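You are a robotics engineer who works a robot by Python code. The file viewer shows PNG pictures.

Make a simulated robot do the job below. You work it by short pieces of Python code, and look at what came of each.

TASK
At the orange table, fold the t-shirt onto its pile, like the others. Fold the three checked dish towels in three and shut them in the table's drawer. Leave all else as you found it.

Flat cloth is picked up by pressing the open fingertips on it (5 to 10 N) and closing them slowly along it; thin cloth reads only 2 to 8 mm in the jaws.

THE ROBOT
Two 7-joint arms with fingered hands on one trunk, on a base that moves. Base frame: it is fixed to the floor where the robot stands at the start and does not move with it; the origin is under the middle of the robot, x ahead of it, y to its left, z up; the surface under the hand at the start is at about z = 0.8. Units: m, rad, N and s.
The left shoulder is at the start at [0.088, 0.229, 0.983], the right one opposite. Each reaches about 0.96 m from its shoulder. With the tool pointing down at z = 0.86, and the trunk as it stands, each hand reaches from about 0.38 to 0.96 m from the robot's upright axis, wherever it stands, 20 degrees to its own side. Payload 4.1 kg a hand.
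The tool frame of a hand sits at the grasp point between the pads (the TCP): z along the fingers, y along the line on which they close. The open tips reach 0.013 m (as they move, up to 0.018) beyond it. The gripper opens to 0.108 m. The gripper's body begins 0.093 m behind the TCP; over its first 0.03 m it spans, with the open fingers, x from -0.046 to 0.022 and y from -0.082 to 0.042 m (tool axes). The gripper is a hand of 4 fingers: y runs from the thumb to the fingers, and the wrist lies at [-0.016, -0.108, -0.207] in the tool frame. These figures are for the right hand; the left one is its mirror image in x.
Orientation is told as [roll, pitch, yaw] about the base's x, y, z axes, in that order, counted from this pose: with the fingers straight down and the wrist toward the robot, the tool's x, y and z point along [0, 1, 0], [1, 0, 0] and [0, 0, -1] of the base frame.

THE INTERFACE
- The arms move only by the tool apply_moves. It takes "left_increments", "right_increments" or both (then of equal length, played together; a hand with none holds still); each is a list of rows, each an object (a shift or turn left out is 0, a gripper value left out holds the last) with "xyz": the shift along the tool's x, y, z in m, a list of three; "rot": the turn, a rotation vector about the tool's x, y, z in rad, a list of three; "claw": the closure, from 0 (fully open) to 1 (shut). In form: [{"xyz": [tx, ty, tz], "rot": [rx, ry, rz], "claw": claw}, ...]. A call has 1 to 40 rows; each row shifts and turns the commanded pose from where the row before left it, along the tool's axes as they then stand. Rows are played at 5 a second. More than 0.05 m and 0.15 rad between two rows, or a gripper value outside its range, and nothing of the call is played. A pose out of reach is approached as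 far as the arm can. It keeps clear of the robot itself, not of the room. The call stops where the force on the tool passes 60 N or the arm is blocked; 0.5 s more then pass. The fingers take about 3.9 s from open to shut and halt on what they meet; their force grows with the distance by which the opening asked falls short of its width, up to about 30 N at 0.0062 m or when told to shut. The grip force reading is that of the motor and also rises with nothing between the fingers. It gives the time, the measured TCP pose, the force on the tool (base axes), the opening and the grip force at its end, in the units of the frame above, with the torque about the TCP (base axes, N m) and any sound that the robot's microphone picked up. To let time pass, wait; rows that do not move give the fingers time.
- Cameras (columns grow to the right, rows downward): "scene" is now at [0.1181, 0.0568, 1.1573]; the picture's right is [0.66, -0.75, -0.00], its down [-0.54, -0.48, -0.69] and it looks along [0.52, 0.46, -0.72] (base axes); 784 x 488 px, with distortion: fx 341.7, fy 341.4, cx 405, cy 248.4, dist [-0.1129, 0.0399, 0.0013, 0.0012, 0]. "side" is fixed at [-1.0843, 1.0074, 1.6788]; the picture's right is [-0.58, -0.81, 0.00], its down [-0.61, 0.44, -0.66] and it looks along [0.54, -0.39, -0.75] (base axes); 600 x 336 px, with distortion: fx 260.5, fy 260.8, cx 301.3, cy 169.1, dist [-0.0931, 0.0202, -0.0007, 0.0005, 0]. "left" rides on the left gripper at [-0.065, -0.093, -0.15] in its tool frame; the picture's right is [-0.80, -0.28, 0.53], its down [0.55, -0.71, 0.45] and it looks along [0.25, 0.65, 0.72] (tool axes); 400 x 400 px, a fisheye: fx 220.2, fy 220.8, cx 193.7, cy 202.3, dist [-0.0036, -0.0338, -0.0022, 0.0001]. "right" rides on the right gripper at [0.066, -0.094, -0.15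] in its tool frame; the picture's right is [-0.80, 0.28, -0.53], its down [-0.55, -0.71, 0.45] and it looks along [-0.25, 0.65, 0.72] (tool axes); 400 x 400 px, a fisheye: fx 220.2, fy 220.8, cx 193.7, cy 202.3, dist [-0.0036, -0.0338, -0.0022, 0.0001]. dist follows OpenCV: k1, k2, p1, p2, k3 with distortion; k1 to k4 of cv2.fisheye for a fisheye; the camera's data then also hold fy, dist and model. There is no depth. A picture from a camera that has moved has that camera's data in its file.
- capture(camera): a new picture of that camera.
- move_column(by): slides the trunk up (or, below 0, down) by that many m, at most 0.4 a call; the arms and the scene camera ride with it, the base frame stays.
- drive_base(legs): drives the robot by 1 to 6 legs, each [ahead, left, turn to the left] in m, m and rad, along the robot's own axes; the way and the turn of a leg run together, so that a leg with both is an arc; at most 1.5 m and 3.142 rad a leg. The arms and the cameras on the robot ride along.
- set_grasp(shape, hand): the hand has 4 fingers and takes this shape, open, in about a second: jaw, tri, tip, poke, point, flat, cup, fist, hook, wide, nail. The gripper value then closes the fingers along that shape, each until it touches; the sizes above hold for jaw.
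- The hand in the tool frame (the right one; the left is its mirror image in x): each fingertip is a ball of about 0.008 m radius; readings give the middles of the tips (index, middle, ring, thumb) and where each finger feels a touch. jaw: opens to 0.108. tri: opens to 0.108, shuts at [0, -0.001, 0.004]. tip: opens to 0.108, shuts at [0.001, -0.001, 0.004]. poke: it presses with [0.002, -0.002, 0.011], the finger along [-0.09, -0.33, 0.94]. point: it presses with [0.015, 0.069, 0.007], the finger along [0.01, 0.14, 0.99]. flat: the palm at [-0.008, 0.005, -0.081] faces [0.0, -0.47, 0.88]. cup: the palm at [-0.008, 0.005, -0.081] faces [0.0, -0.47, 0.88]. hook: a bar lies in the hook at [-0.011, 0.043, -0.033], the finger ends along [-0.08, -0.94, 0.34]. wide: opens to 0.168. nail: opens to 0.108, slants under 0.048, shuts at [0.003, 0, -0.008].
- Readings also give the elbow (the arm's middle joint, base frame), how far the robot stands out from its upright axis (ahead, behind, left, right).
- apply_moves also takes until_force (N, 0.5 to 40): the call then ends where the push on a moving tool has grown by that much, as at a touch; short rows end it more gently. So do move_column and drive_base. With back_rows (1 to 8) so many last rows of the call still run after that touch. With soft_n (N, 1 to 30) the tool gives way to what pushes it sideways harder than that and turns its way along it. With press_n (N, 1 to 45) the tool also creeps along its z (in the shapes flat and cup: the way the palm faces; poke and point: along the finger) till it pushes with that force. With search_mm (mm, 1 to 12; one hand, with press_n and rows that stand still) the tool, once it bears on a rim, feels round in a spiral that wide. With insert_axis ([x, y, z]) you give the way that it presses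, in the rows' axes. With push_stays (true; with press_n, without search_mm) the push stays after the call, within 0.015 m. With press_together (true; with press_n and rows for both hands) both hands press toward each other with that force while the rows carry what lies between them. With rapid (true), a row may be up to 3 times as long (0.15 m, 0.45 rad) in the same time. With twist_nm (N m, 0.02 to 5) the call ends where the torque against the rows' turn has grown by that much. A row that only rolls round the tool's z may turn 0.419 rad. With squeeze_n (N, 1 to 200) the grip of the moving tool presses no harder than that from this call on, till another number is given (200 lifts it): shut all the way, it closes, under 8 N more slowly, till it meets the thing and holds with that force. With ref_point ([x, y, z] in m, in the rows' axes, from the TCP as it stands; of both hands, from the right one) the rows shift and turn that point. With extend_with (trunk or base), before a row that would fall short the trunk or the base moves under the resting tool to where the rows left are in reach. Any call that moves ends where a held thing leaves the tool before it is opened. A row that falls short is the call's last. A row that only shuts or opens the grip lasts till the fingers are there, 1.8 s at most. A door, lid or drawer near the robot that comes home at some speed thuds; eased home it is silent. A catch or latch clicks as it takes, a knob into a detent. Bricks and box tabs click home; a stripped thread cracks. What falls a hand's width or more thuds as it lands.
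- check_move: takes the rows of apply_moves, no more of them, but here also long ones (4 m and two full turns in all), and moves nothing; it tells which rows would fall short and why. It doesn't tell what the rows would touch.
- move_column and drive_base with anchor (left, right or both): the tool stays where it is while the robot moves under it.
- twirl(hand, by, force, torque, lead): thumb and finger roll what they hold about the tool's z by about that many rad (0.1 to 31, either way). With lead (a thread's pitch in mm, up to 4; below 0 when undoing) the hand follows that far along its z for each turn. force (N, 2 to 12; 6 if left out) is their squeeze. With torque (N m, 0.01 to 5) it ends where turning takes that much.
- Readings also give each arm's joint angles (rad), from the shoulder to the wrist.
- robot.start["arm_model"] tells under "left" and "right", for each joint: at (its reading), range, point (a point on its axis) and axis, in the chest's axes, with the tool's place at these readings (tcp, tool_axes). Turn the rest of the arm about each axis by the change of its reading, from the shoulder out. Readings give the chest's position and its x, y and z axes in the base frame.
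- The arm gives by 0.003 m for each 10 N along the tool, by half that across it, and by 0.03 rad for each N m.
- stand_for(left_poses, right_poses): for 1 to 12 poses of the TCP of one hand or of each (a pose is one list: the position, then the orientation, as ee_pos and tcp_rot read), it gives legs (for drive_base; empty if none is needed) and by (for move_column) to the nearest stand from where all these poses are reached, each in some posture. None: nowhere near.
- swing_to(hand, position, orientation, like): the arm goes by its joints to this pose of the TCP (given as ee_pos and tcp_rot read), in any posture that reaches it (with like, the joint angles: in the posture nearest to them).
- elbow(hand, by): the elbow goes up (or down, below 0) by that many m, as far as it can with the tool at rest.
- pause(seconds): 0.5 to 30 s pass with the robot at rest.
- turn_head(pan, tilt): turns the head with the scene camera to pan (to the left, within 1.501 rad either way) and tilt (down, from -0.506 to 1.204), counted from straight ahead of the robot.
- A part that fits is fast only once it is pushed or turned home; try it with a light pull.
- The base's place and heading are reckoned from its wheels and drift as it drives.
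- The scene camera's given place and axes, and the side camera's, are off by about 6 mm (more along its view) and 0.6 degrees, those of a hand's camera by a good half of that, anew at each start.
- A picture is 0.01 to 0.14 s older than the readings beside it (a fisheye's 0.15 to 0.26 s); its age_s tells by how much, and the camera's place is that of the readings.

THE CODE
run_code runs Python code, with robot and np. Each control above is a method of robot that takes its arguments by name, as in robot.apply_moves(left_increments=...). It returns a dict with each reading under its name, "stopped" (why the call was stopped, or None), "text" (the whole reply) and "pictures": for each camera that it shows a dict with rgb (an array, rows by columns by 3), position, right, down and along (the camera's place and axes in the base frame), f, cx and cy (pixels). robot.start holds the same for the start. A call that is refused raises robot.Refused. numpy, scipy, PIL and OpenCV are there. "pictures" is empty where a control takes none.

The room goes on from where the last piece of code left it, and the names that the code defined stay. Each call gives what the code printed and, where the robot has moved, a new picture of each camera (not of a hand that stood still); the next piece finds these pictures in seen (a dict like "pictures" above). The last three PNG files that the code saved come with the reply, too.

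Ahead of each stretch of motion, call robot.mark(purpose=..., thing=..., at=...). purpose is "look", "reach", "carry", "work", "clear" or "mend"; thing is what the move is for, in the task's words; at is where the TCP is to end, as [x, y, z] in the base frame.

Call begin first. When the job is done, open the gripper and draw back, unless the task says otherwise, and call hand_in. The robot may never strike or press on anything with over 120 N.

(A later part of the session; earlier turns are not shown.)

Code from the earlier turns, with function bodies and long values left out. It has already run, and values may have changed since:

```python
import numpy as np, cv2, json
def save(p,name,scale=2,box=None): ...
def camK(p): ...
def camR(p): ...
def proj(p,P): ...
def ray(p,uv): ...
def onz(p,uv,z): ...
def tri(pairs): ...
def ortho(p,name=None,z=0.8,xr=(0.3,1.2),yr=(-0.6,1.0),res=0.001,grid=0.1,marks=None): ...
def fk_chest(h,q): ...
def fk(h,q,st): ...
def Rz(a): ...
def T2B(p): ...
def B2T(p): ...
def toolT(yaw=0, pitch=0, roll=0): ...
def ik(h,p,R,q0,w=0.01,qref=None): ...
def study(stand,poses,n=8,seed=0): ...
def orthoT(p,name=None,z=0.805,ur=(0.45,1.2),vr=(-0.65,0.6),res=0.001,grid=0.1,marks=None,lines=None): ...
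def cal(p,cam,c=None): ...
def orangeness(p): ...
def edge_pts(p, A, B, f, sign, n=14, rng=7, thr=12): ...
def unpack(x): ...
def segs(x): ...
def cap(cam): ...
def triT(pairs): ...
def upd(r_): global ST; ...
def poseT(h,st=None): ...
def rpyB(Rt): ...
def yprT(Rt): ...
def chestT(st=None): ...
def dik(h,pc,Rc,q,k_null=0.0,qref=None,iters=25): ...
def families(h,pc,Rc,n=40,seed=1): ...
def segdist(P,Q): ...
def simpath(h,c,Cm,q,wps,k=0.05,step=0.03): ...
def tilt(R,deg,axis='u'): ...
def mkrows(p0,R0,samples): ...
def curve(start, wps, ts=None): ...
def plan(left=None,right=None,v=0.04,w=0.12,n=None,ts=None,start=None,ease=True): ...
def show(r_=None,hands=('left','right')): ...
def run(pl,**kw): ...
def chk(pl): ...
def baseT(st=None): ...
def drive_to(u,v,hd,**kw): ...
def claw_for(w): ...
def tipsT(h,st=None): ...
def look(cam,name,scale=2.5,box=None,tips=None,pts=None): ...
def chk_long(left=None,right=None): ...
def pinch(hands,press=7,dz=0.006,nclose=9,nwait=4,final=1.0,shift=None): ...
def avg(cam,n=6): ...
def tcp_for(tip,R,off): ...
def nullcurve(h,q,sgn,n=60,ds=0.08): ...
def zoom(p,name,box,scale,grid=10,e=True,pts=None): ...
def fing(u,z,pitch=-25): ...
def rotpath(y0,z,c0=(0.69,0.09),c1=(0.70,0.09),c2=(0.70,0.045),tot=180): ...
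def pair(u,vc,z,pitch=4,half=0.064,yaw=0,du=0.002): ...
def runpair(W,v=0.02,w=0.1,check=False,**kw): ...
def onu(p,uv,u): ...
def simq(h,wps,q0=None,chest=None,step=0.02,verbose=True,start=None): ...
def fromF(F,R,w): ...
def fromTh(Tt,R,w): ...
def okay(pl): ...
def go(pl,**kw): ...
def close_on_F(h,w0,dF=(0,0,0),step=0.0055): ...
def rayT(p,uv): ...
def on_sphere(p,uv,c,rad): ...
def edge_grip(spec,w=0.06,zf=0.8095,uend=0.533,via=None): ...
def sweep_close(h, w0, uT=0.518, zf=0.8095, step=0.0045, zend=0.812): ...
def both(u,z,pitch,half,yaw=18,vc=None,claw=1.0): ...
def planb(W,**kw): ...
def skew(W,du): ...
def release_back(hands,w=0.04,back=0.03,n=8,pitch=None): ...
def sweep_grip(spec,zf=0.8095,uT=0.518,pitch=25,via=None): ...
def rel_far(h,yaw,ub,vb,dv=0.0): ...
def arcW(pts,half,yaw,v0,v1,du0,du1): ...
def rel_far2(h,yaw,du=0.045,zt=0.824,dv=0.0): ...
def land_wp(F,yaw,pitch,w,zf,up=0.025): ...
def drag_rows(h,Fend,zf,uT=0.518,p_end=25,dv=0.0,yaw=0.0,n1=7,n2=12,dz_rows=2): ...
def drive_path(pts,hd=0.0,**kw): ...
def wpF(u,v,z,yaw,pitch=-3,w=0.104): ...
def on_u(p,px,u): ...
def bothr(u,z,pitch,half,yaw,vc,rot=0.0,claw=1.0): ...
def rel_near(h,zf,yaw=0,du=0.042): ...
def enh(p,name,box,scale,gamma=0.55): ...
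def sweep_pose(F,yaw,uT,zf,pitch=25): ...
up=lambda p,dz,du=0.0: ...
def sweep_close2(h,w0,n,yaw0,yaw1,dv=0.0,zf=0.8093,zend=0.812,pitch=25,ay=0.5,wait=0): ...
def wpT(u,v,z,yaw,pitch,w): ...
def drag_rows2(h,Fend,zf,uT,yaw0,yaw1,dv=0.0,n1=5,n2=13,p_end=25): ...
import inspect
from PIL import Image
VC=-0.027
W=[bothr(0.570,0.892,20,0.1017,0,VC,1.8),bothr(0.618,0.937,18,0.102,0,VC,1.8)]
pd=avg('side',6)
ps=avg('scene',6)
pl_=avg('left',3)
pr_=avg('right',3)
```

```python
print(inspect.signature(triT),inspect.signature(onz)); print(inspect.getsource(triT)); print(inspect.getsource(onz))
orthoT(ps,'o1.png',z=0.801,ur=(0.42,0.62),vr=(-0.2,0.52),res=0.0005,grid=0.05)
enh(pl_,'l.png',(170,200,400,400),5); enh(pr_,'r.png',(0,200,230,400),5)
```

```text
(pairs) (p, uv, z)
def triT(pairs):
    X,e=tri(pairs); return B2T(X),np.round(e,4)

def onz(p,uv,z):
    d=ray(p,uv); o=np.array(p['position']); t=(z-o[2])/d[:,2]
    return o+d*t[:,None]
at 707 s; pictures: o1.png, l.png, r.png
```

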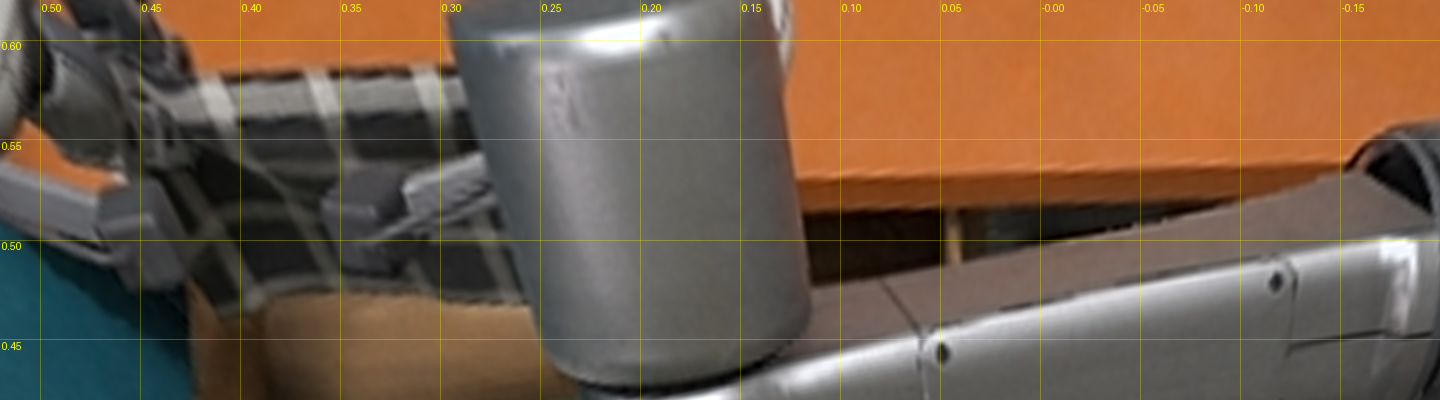

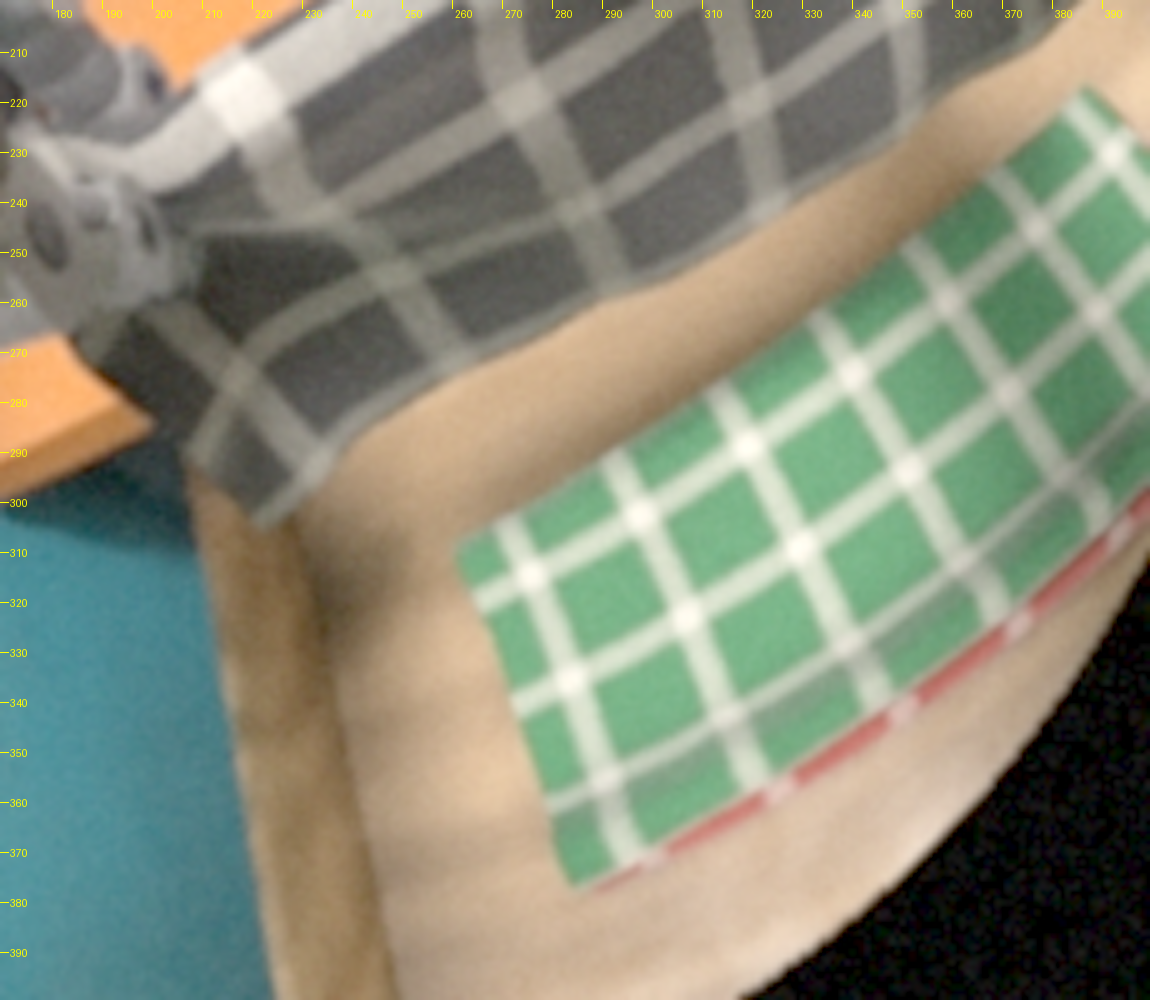

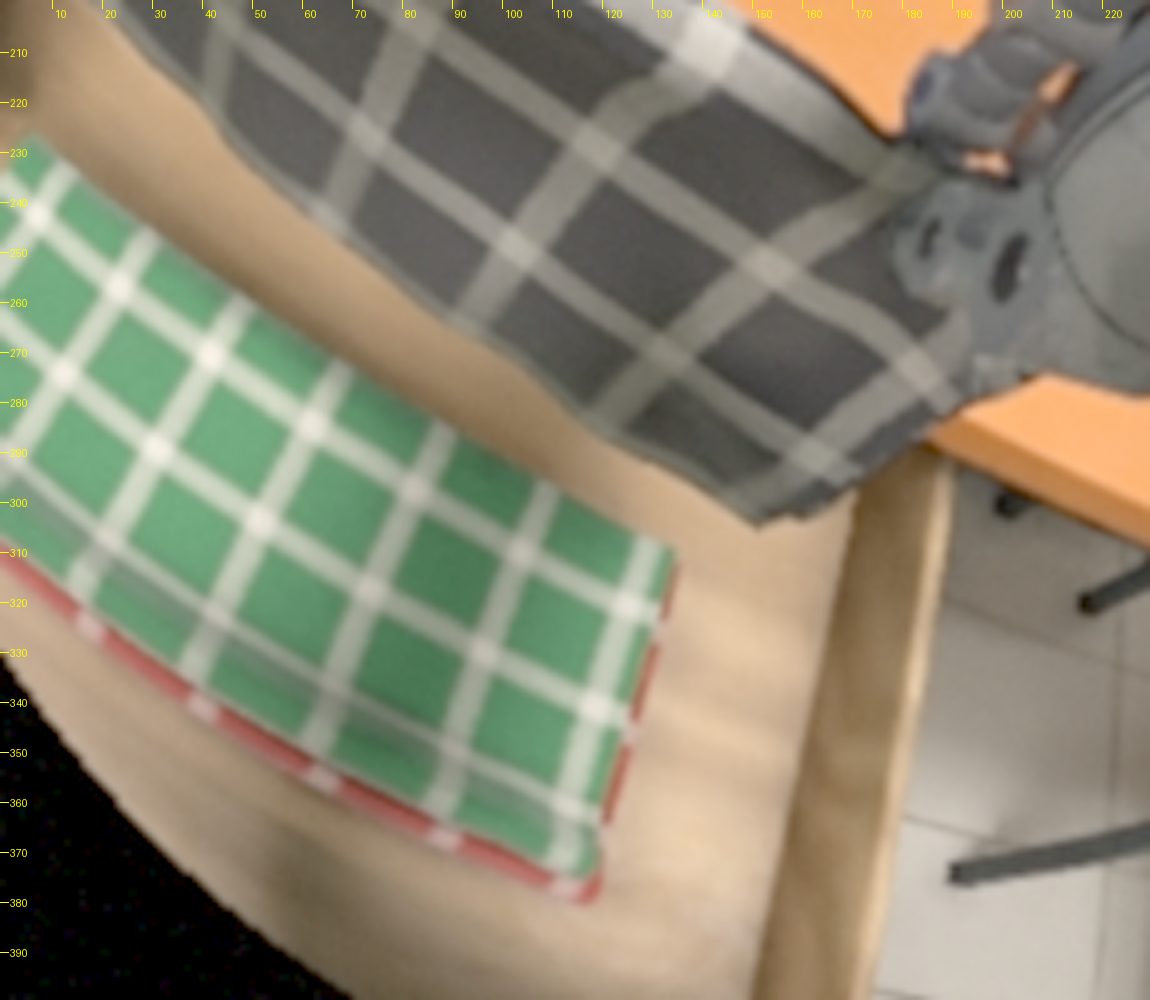

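```python
print('left bottom corner',triT([(pl_,(222,305)),(ps,(282,343.5))]))
# stripes on the lower edge: left cam stripes 1..5, right cam stripes 7..3
L={1:(233,292),2:(262,272),3:(292,258),4:(323,243),5:(351,226),6:(375,208)}
R={7:(156,301),6:(119,283),5:(93,263),4:(66,246),3:(43,223),2:(22,202)}
for k in (3,4,5,6): print(k,triT([(pl_,L[k]),(pr_,R[k])]))
print('right corner on z',[np.round(B2T(onz(pr_,np.array([[152.,305.]]),z)[0]),3) for z in (0.83,0.84,0.85)])
print('green far-left',triT([(pl_,(260.5,308.5)),(pr_,(6,226))]))
print('green cross',triT([(pl_,(319,288.5)),(pr_,(41.5,270.5))]),triT([(pl_,(329.5,309)),(pr_,(31,289))]),triT([(pl_,(340,274.5)),(pr_,(61.5,284.5))]))
for nm,p_,uv in (('FL',pl_,(260.5,308.5)),('NL',pl_,(284,377)),('FR',pr_,(134,309)),('NR',pr_,(117,375))):
    print(nm,np.round(B2T(onz(p_,np.array([uv],float),0.72)[0]),3))
print('table edge',[np.round(B2T(onz(pr_,np.array([uv],float),0.801)[0]),3) for uv in ((191,281),(229,300))],[np.round(B2T(onz(pl_,np.array([uv],float),0.801)[0]),3) for uv in ((196,280),(171,292))])
```

```text
left bottom corner (array([0.423 , 0.378 , 0.8548]), array([0.0008, 0.0008]))
3 (array([0.452 , 0.2907, 0.8303]), array([0.0001, 0.0001]))
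4 (array([0.4488, 0.2506, 0.8267]), array([0.0003, 0.0003]))
5 (array([0.4451, 0.2122, 0.8319]), array([0.0022, 0.0022]))
6 (array([0.4407, 0.1747, 0.8343]), array([0.001, 0.001]))
right corner on z [array([0.44 , 0.127, 0.83 ]), array([0.434, 0.13 , 0.84 ]), array([0.428, 0.134, 0.85 ])]
green far-left (array([0.4585, 0.3731, 0.7326]), array([0.0002, 0.0002]))
green cross (array([0.4445, 0.278 , 0.7251]), array([0.0001, 0.0001])) (array([0.4072, 0.2763, 0.7197]), array([0.0005, 0.0005])) (array([0.4461, 0.2394, 0.7243]), array([0.0002, 0.0002]))
FL [0.464 0.377 0.72 ]
NL [0.335 0.369 0.72 ]
FR [0.481 0.116 0.72 ]
NR [0.355 0.107 0.72 ]
table edge [array([0.533, 0.063, 0.801]), array([ 0.536, -0.022,  0.801])] [array([0.518, 0.442, 0.801]), array([0.518, 0.496, 0.801])]
at 707 s; pictures: none, as the robot has not moved
```

```python
vc=0.237; rot=3.0
pts=[(0.478,0.898,19),(0.498,0.860,21),(0.486,0.833,21),(0.452,0.804,19),(0.419,0.776,17),(0.394,0.757,16),(0.379,0.749,15)]
W=[bothr(u,z,p,0.1025,0,vc,rot) for u,z,p in pts]
for i,h in enumerate(('left','right')): simq(h,[w_[i] for w_ in W])
robot.mark(purpose='carry',thing='dark grey checked dish towel',at=[float(x) for x in T2B([0.374,0.339,0.749])])
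r=go(planb(W,v=0.016)); show()
ps=avg('scene',4); pl_=avg('left',3); pr_=avg('right',3)
enh(ps,'s.png',(230,320,490,488),5)
Image.fromarray(np.hstack([pl_['rgb'],pr_['rgb']])).resize((1600,800),Image.LANCZOS).save('h.png')
```

```text
left [0.473 0.339 0.898] err 0.000 q [ 0.71  1.29 -1.21  2.22  0.05 -1.06  1.62] elb [0.1  0.61 1.12] max elb v(u>.25) -9.00
left [0.493 0.339 0.86 ] err 0.000 q [ 0.65  1.2  -1.2   2.09 -0.06 -1.01  1.64] elb [0.11 0.6  1.08] max elb v(u>.25) -9.00
left [0.481 0.339 0.833] err 0.000 q [ 0.58  1.17 -1.19  2.07 -0.14 -0.99  1.65] elb [0.1  0.6  1.06] max elb v(u>.25) -9.00
left [0.447 0.339 0.804] err 0.000 q [ 0.49  1.17 -1.19  2.09 -0.19 -1.    1.67] elb [0.07 0.6  1.05] max elb v(u>.25) -9.00
left [0.414 0.339 0.776] err 0.000 q [ 0.41  1.16 -1.19  2.11 -0.24 -1.01  1.68] elb [0.05 0.6  1.04] max elb v(u>.25) -9.00
left [0.389 0.339 0.757] err 0.000 q [ 0.34  1.16 -1.18  2.12 -0.29 -1.    1.68] elb [0.04 0.6  1.03] max elb v(u>.25) -9.00
left [0.374 0.339 0.749] err 0.000 q [ 0.3   1.16 -1.17  2.13 -0.31 -1.01  1.68] elb [0.03 0.61 1.02] max elb v(u>.25) -9.00
right [0.483 0.135 0.898] err 0.000 q [ 1.04  0.31 -1.35  1.85  0.08 -1.67  1.6 ] elb [ 0.3  -0.23  1.01] max elb v(u>.25) -0.22
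right [0.503 0.135 0.86 ] err 0.000 q [ 0.99  0.3  -1.39  1.74 -0.01 -1.56  1.63] elb [ 0.29 -0.23  0.99] max elb v(u>.25) -0.23
right [0.491 0.135 0.833] err 0.000 q [ 0.94  0.28 -1.41  1.72 -0.07 -1.54  1.64] elb [ 0.28 -0.23  0.97] max elb v(u>.25) -0.23
right [0.457 0.135 0.804] err 0.000 q [ 0.87  0.26 -1.43  1.74 -0.11 -1.58  1.65] elb [ 0.26 -0.23  0.95] max elb v(u>.25) -0.23
right [0.424 0.135 0.776] err 0.000 q [ 0.8   0.24 -1.46  1.76 -0.15 -1.6   1.65] elb [ 0.24 -0.23  0.93] max elb v(u>.25) -0.23
right [0.399 0.135 0.757] err 0.000 q [ 0.75  0.23 -1.48  1.76 -0.19 -1.61  1.66] elb [ 0.22 -0.23  0.91] max elb v(u>.25) -9.00
right [0.384 0.135 0.749] err 0.000 q [ 0.71  0.22 -1.48  1.77 -0.21 -1.62  1.65] elb [ 0.21 -0.23  0.9 ] max elb v(u>.25) -9.00
t 711.8 stopped: None
  left [0.3735 0.3393 0.7486] [ 3.  15.1 -0.1] w 0.0 gf 30.4 F [-1.7, -0.6, -0.7] elb [0.04 0.61 1.05] q [ 0.4   1.19 -1.31  2.12 -0.34 -1.01  1.78]
  right [0.3844 0.1348 0.7487] [ 3.2 15.1 -0.1] w 0.0 gf 29.6 F [-1.1, 2.2, 1.1] elb [ 0.24 -0.23  0.93] q [ 0.82  0.25 -1.58  1.78 -0.12 -1.63  1.78]
    left joints allow a turn about the tool's z of : [5.76, -0.873]
    right joints allow a turn about the tool's z of : [0.873, -3.316]
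at 712 s; pictures: scene, right, left, side, s.png, h.png
```

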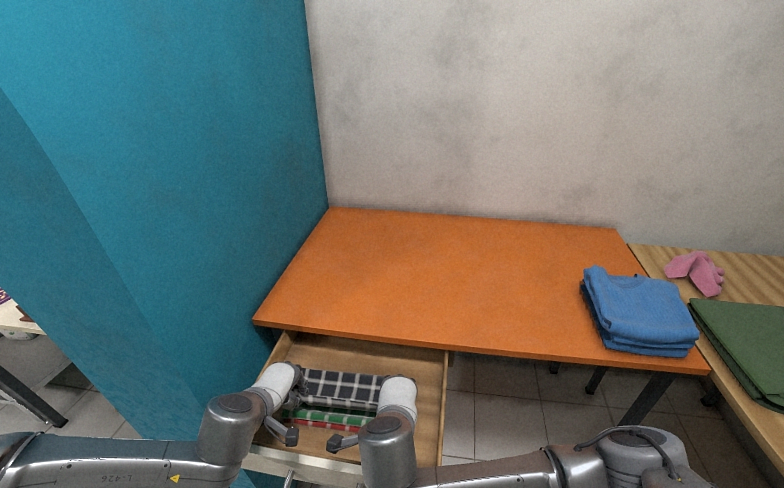

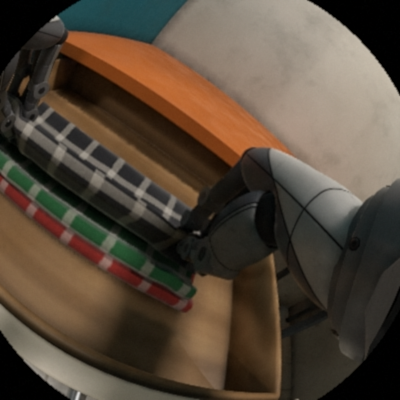

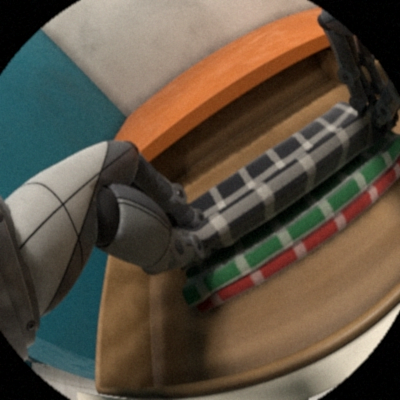

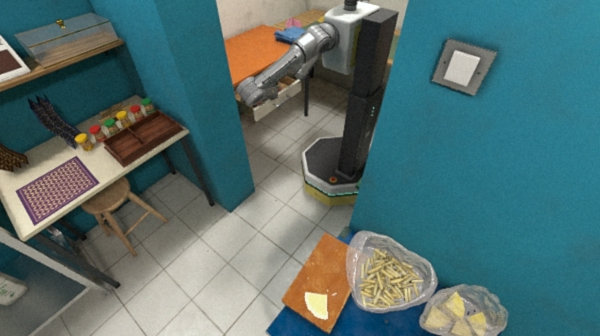

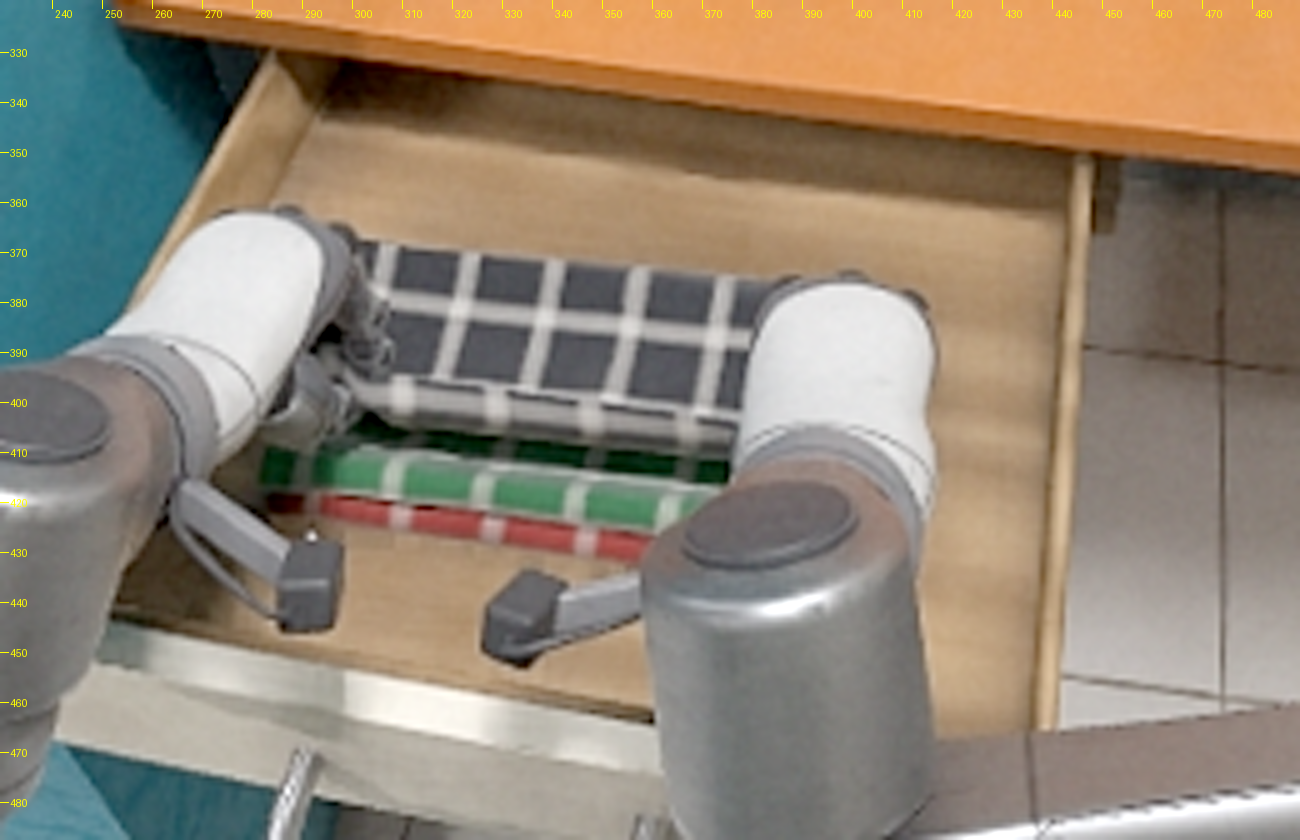

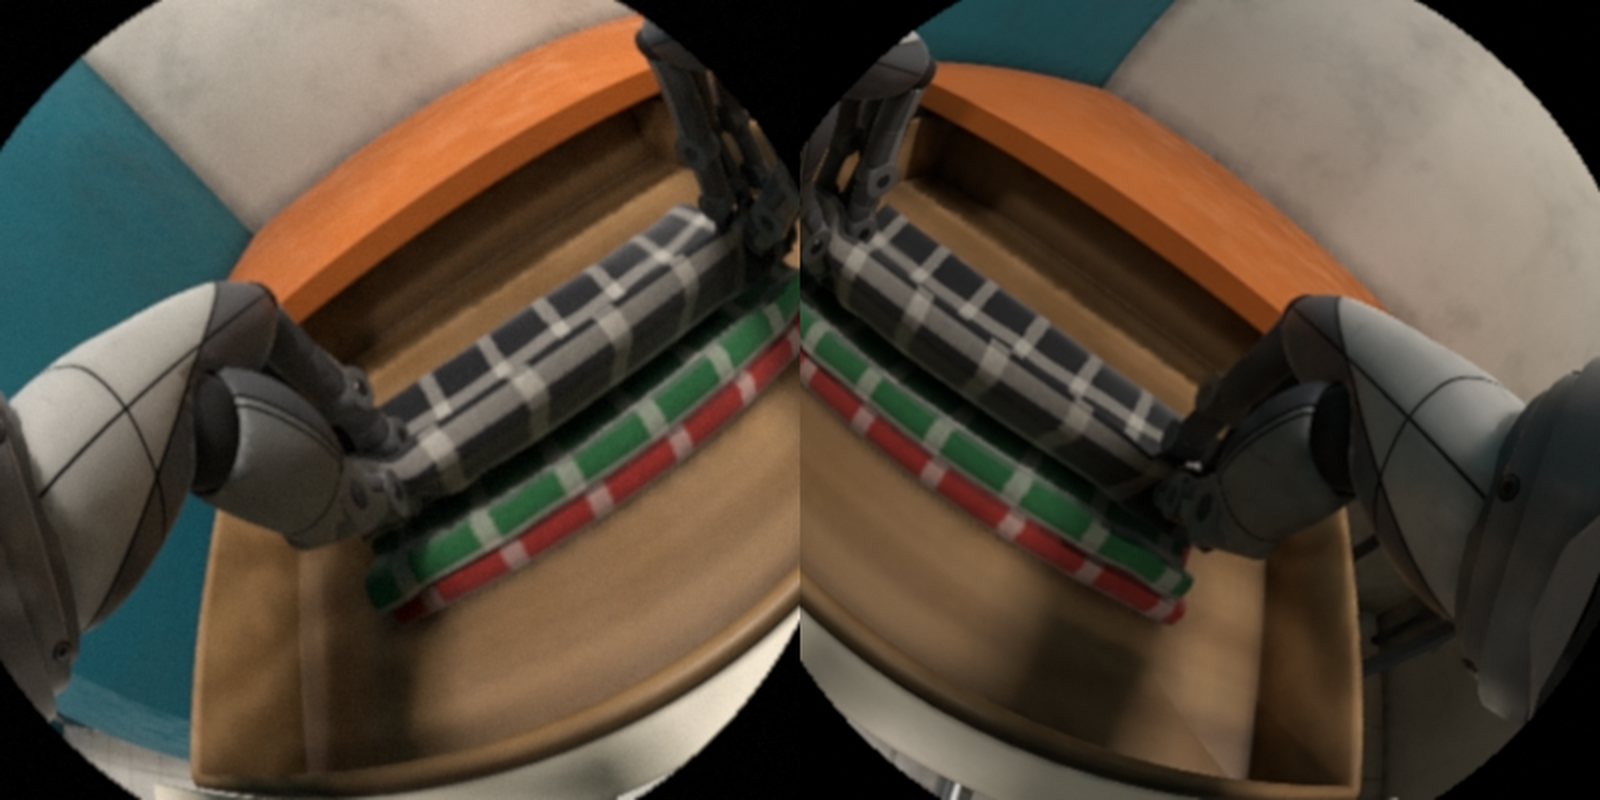

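```python
enh(pl_,'l.png',(190,120,400,320),5); enh(pr_,'r.png',(0,120,210,320),5)
orthoT(ps,'o2.png',z=0.73,ur=(0.2,0.62),vr=(-0.02,0.48),res=0.0005,grid=0.05)
```

```text
at 712 s; pictures: l.png, r.png, o2.png
```

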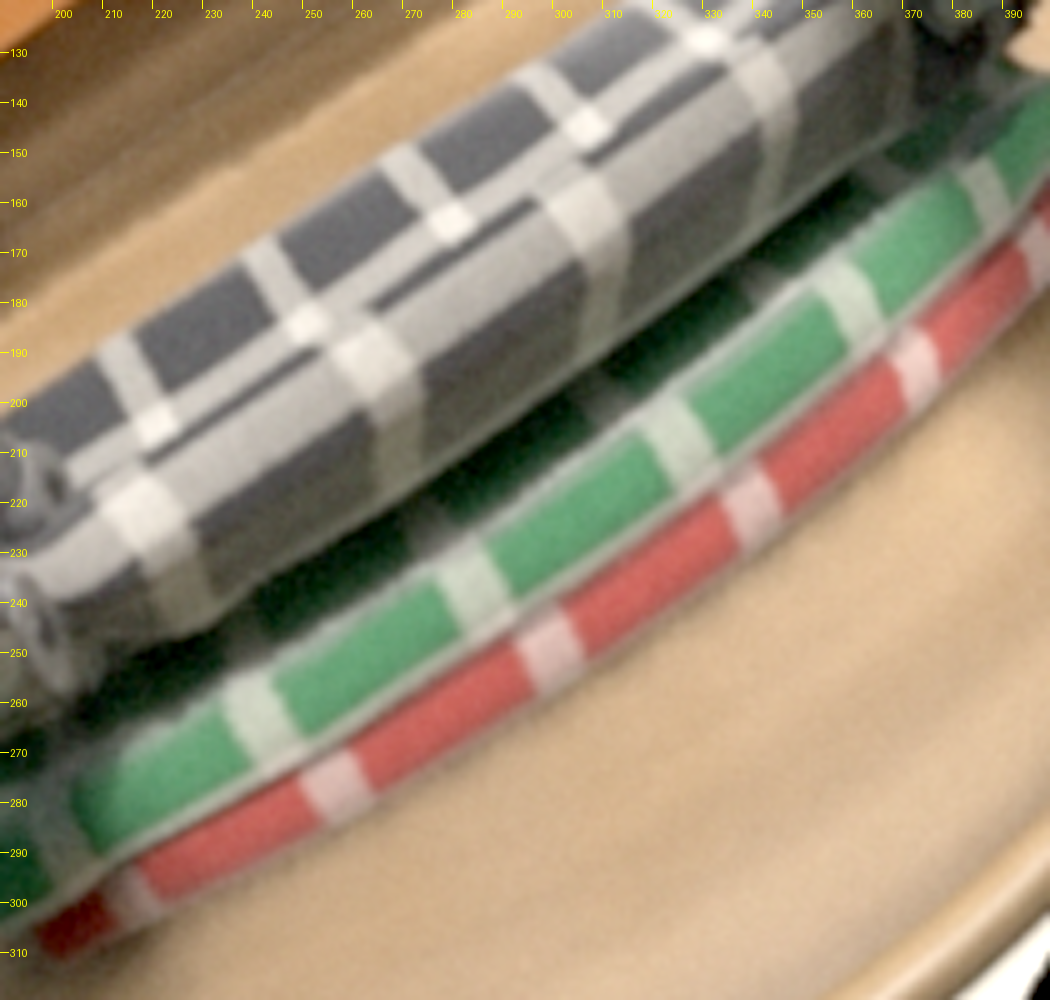

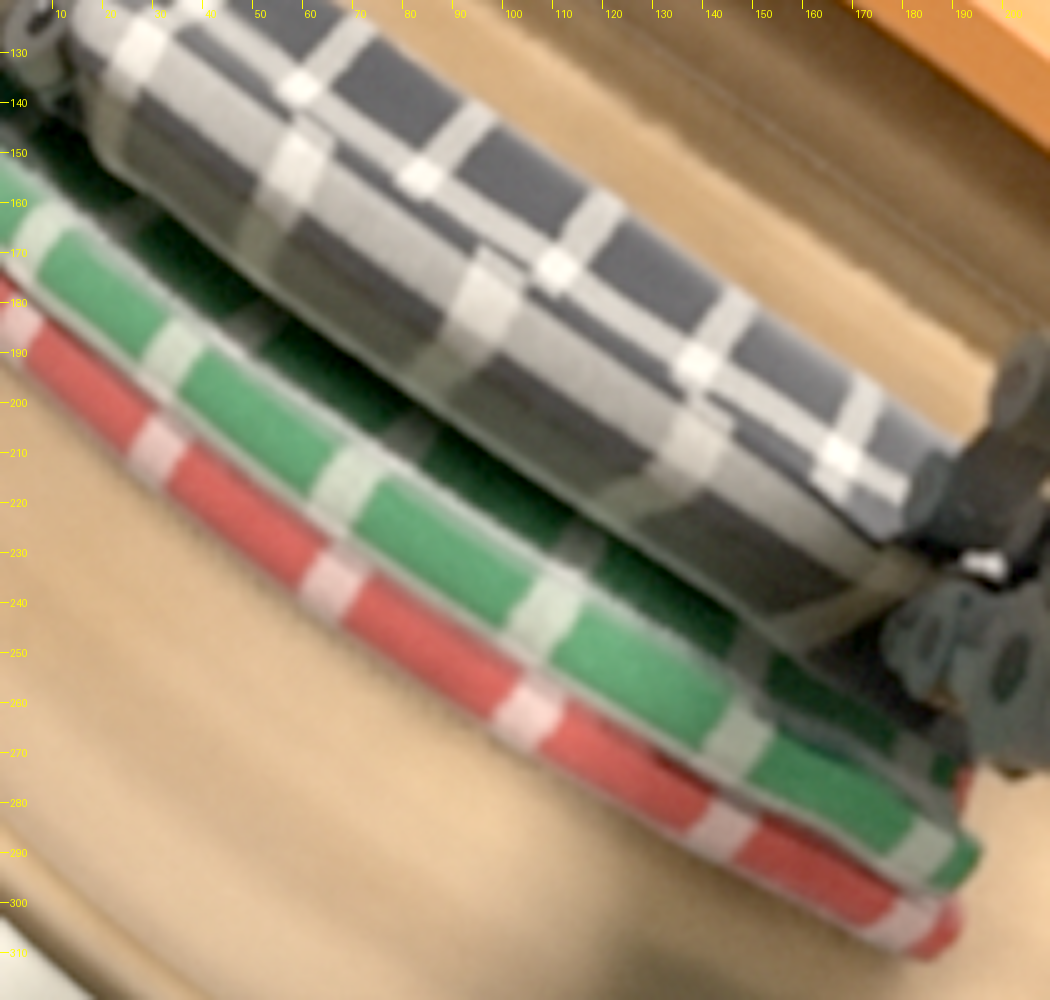

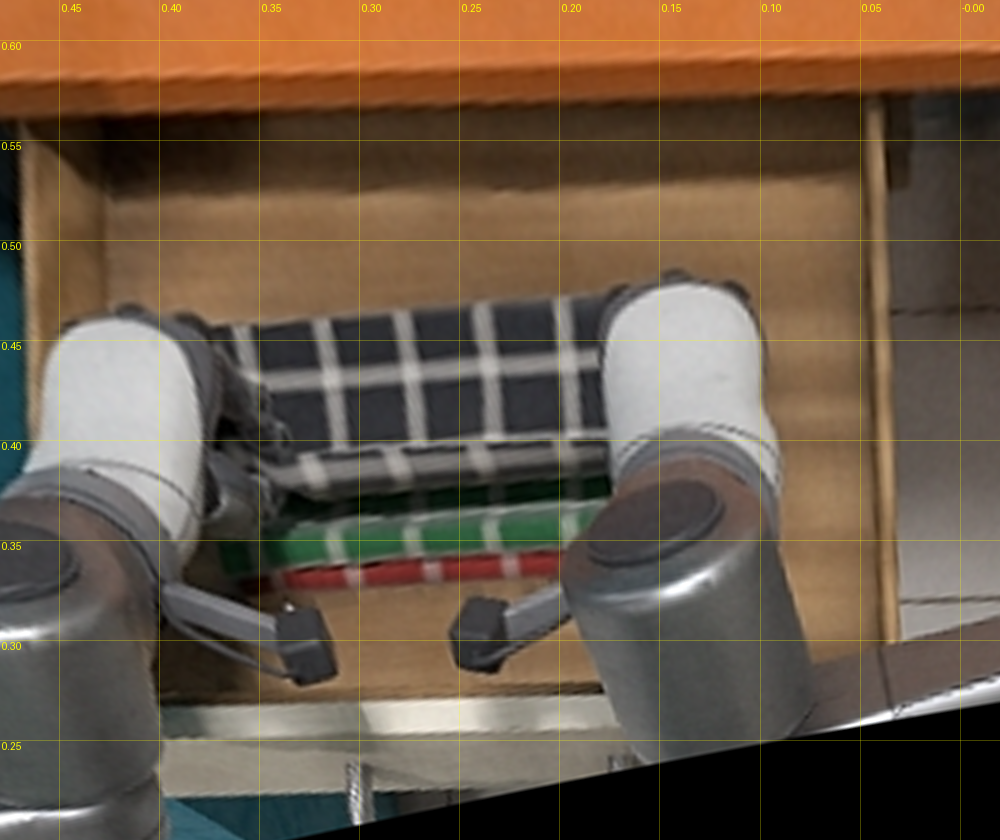

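```python
print('green roll',triT([(pl_,(283.5,237)),(pr_,(34,191))]),triT([(pl_,(325,207)),(pr_,(68,217))]),triT([(pl_,(359,179)),(pr_,(108,243))]))
print('green roll top',triT([(pl_,(281,230)),(pr_,(38,184))]),triT([(pl_,(321,201)),(pr_,(72,210))]))
print('red roll',triT([(pl_,(299.5,250)),(pr_,(31,209))]),triT([(pl_,(340,220)),(pr_,(66,237))]))
print('grey edge',triT([(pl_,(264,192)),(pr_,(59,153))]),triT([(pl_,(307,162)),(pr_,(96,180))]))
print('grey flat',triT([(pl_,(250.5,185)),(pr_,(59,137))]),triT([(pl_,(279.5,164)),(pr_,(83.5,155))]))
for h in ('left','right'): print(np.round(tipsT(h),4))
```

```text
green roll (array([0.3481, 0.2734, 0.7296]), array([0.0013, 0.0013])) (array([0.3485, 0.2344, 0.7327]), array([0.0015, 0.0015])) (array([0.3515, 0.1963, 0.7326]), array([0.0014, 0.0014]))
green roll top (array([0.3509, 0.2724, 0.7361]), array([0.0007, 0.0007])) (array([0.3532, 0.2348, 0.7363]), array([0.001, 0.001]))
red roll (array([0.3383, 0.2673, 0.7189]), array([0.0004, 0.0004])) (array([0.3398, 0.2277, 0.7199]), array([0.0011, 0.0011]))
grey edge (array([0.3669, 0.2692, 0.7628]), array([0.0006, 0.0006])) (array([0.3683, 0.2306, 0.7633]), array([0.0007, 0.0007]))
grey flat (array([0.3678, 0.2746, 0.7743]), array([0.0003, 0.0003])) (array([0.3713, 0.2494, 0.7729]), array([0.0007, 0.0007]))
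[[0.3811 0.3289 0.7451]
 [0.3803 0.3498 0.7468]
 [0.3729 0.3664 0.7493]
 [0.368  0.3381 0.7446]]
[[0.394  0.1451 0.745 ]
 [0.3937 0.1227 0.7459]
 [0.3867 0.108  0.7481]
 [0.3808 0.1374 0.7467]]
at 712 s; pictures: none, as the robot has not moved
```

```python
L=rel_near('left',0.7455,3); Rr=rel_near('right',0.7455,3)
pl=plan(left=L,right=Rr,ts=[0,.22,.44,.66,.82,1],ease=False,v=0.02); print(len(pl['left_increments']))
print([np.round(w_[0],3) for w_ in L])
robot.mark(purpose='clear',thing='dark grey checked dish towel',at=[float(x) for x in T2B([0.32,0.335,0.89])])
r=go(pl); show()
r=go(plan(left=[([0.325,0.34,0.845],toolT(2,5),claw_for(0.04)),([0.315,0.335,0.89],toolT(2,14),claw_for(0.04))],right=[([0.34,0.12,0.86],toolT(0,4),claw_for(0.05)),([0.39,-0.03,0.95],toolT(-3,12),claw_for(0.06))],v=0.04)); show(r)
ps=avg('scene',4); pl_=avg('left',3); pr_=avg('right',3)
enh(ps,'s.png',(230,320,490,488),5)
Image.fromarray(np.hstack([pl_['rgb'],pr_['rgb']])).resize((1600,800),Image.LANCZOS).save('h.png')
orthoT(ps,'o2.png',z=0.73,ur=(0.2,0.62),vr=(-0.02,0.48),res=0.0005,grid=0.05)
```

```text
15
[array([0.362, 0.339, 0.75 ]), array([0.349, 0.338, 0.75 ]), array([0.326, 0.338, 0.751]), array([0.314, 0.338, 0.759]), array([0.316, 0.338, 0.8  ])]
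t 715.3 stopped: None
  left [0.3167 0.3381 0.8008] [ 2.9 -0.8  0.3] w 0.0392 gf 0.0 F [-0.6, -0.6, 0.4] elb [0.05 0.63 1.12] q [ 0.55  1.36 -1.35  2.41  0.12 -1.13  1.63]
  right [0.3267 0.1336 0.8007] [ 2.9 -1.   0.1] w 0.0376 gf 0.0 F [-0.7, 0.3, 0.4] elb [ 0.24 -0.22  0.94] q [ 0.83  0.23 -1.41  2.02  0.2  -1.85  1.68]
    left joints allow a turn about the tool's z of : [1.222, -1.047]
    right joints allow a turn about the tool's z of : [0.175, -1.745]
t 717.7 stopped: None
  left [0.3155 0.3369 0.8889] [ 1.5 13.7 -0.6] w 0.0392 gf 0.1 F [-0.5, 1.7, 0.1] elb [0.12 0.6  1.28] q [ 1.56  1.44 -2.57  2.52 -0.4  -1.14  2.29]
  right [ 0.3902 -0.0294  0.9497] [-2.9 11.6  0.1] w 0.06 gf 0.2 F [-0.2, 0.9, -0.4] elb [ 0.28 -0.37  1.06] q [ 1.03  0.7  -1.32  2.46  0.31 -1.94  1.77]
    left joints allow a turn about the tool's z of : [5.76, 0.0]
    right joints allow a turn about the tool's z of : [0.698, -5.236]
at 718 s; pictures: scene, right, left, side, s.png, h.png, o2.png
```

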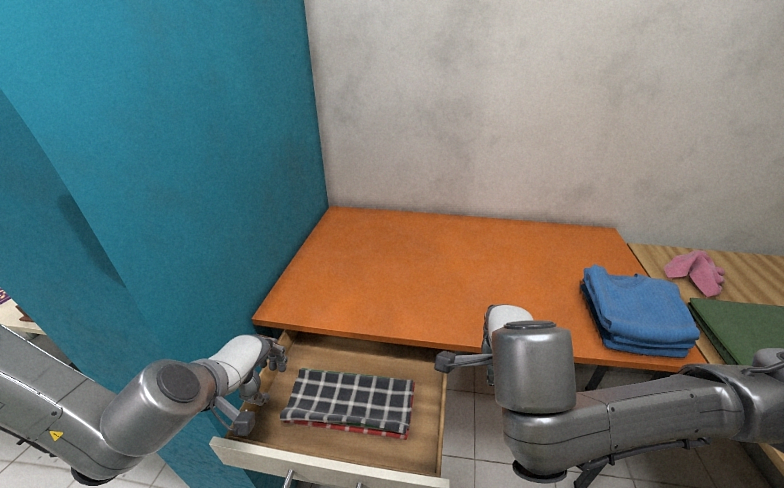

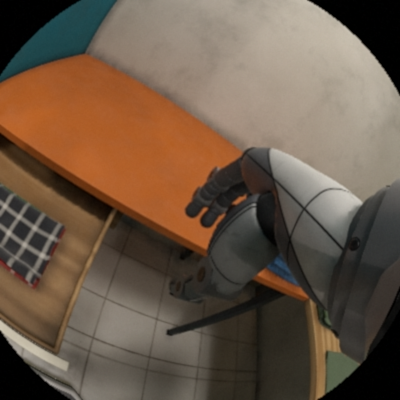

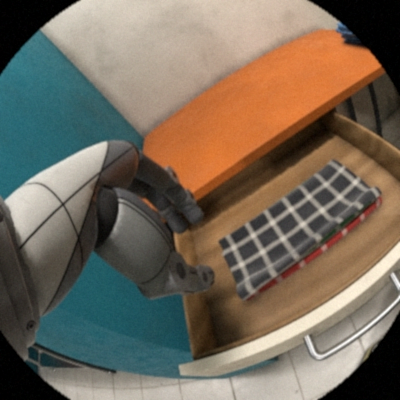

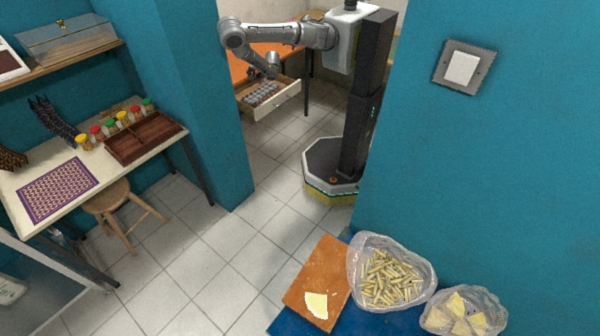

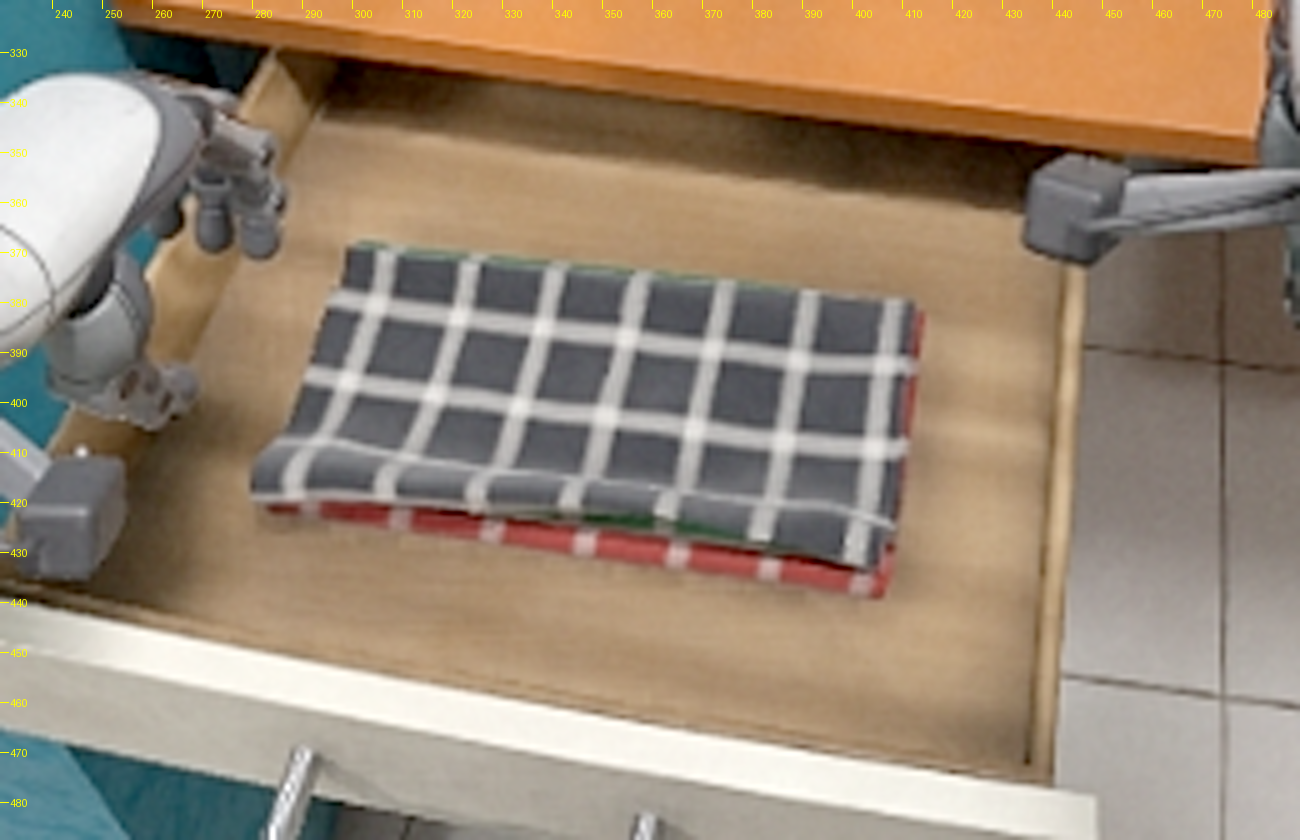

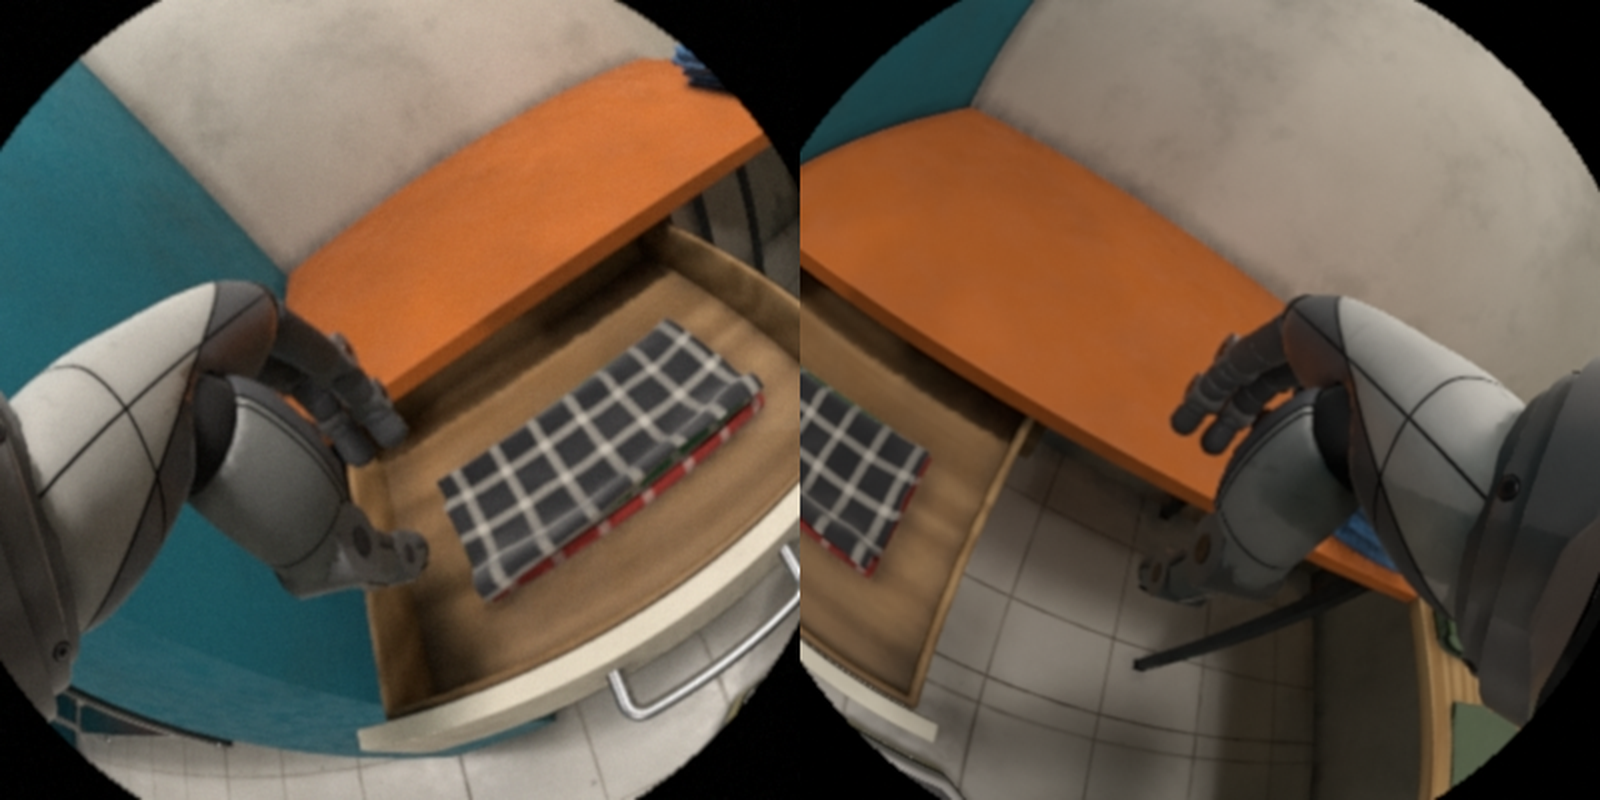

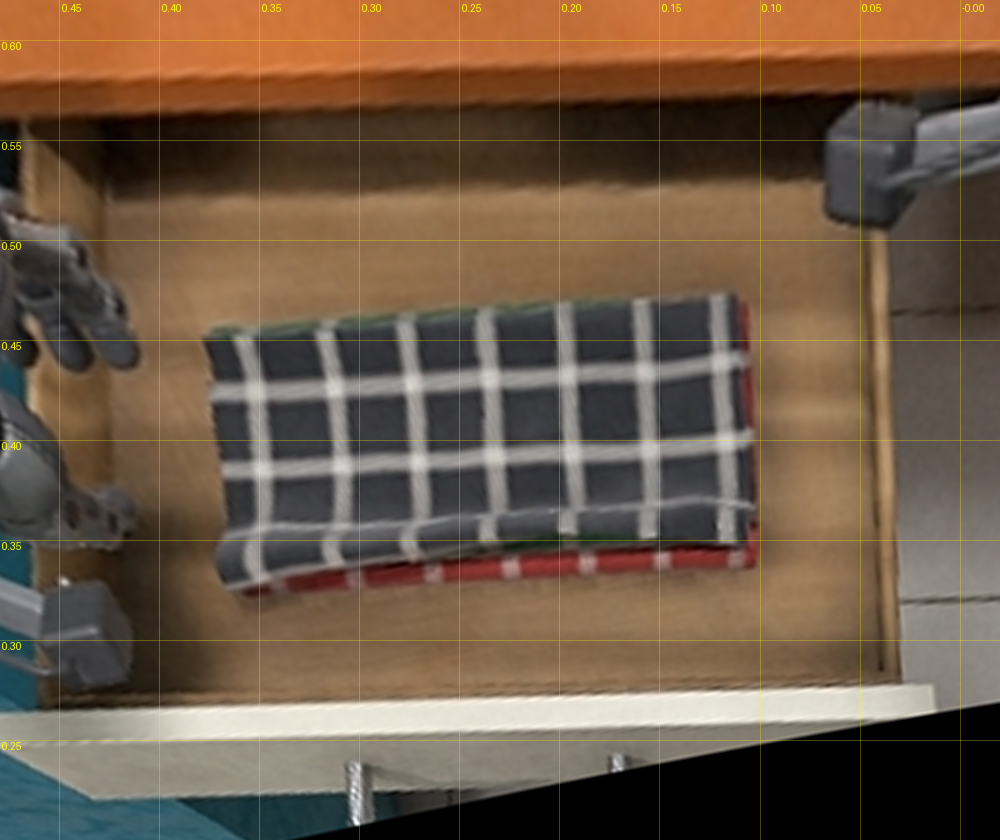

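```python
pl_=avg('left',8); ps=avg('scene',8)
enh(pl_,'l.png',(200,140,400,380),5)
enh(ps,'s.png',(260,390,430,488),8)
pd=avg('side',8); enh(pd,'d.png',(225,60,315,130),12)
```

```text
at 718 s; pictures: l.png, s.png, d.png
```

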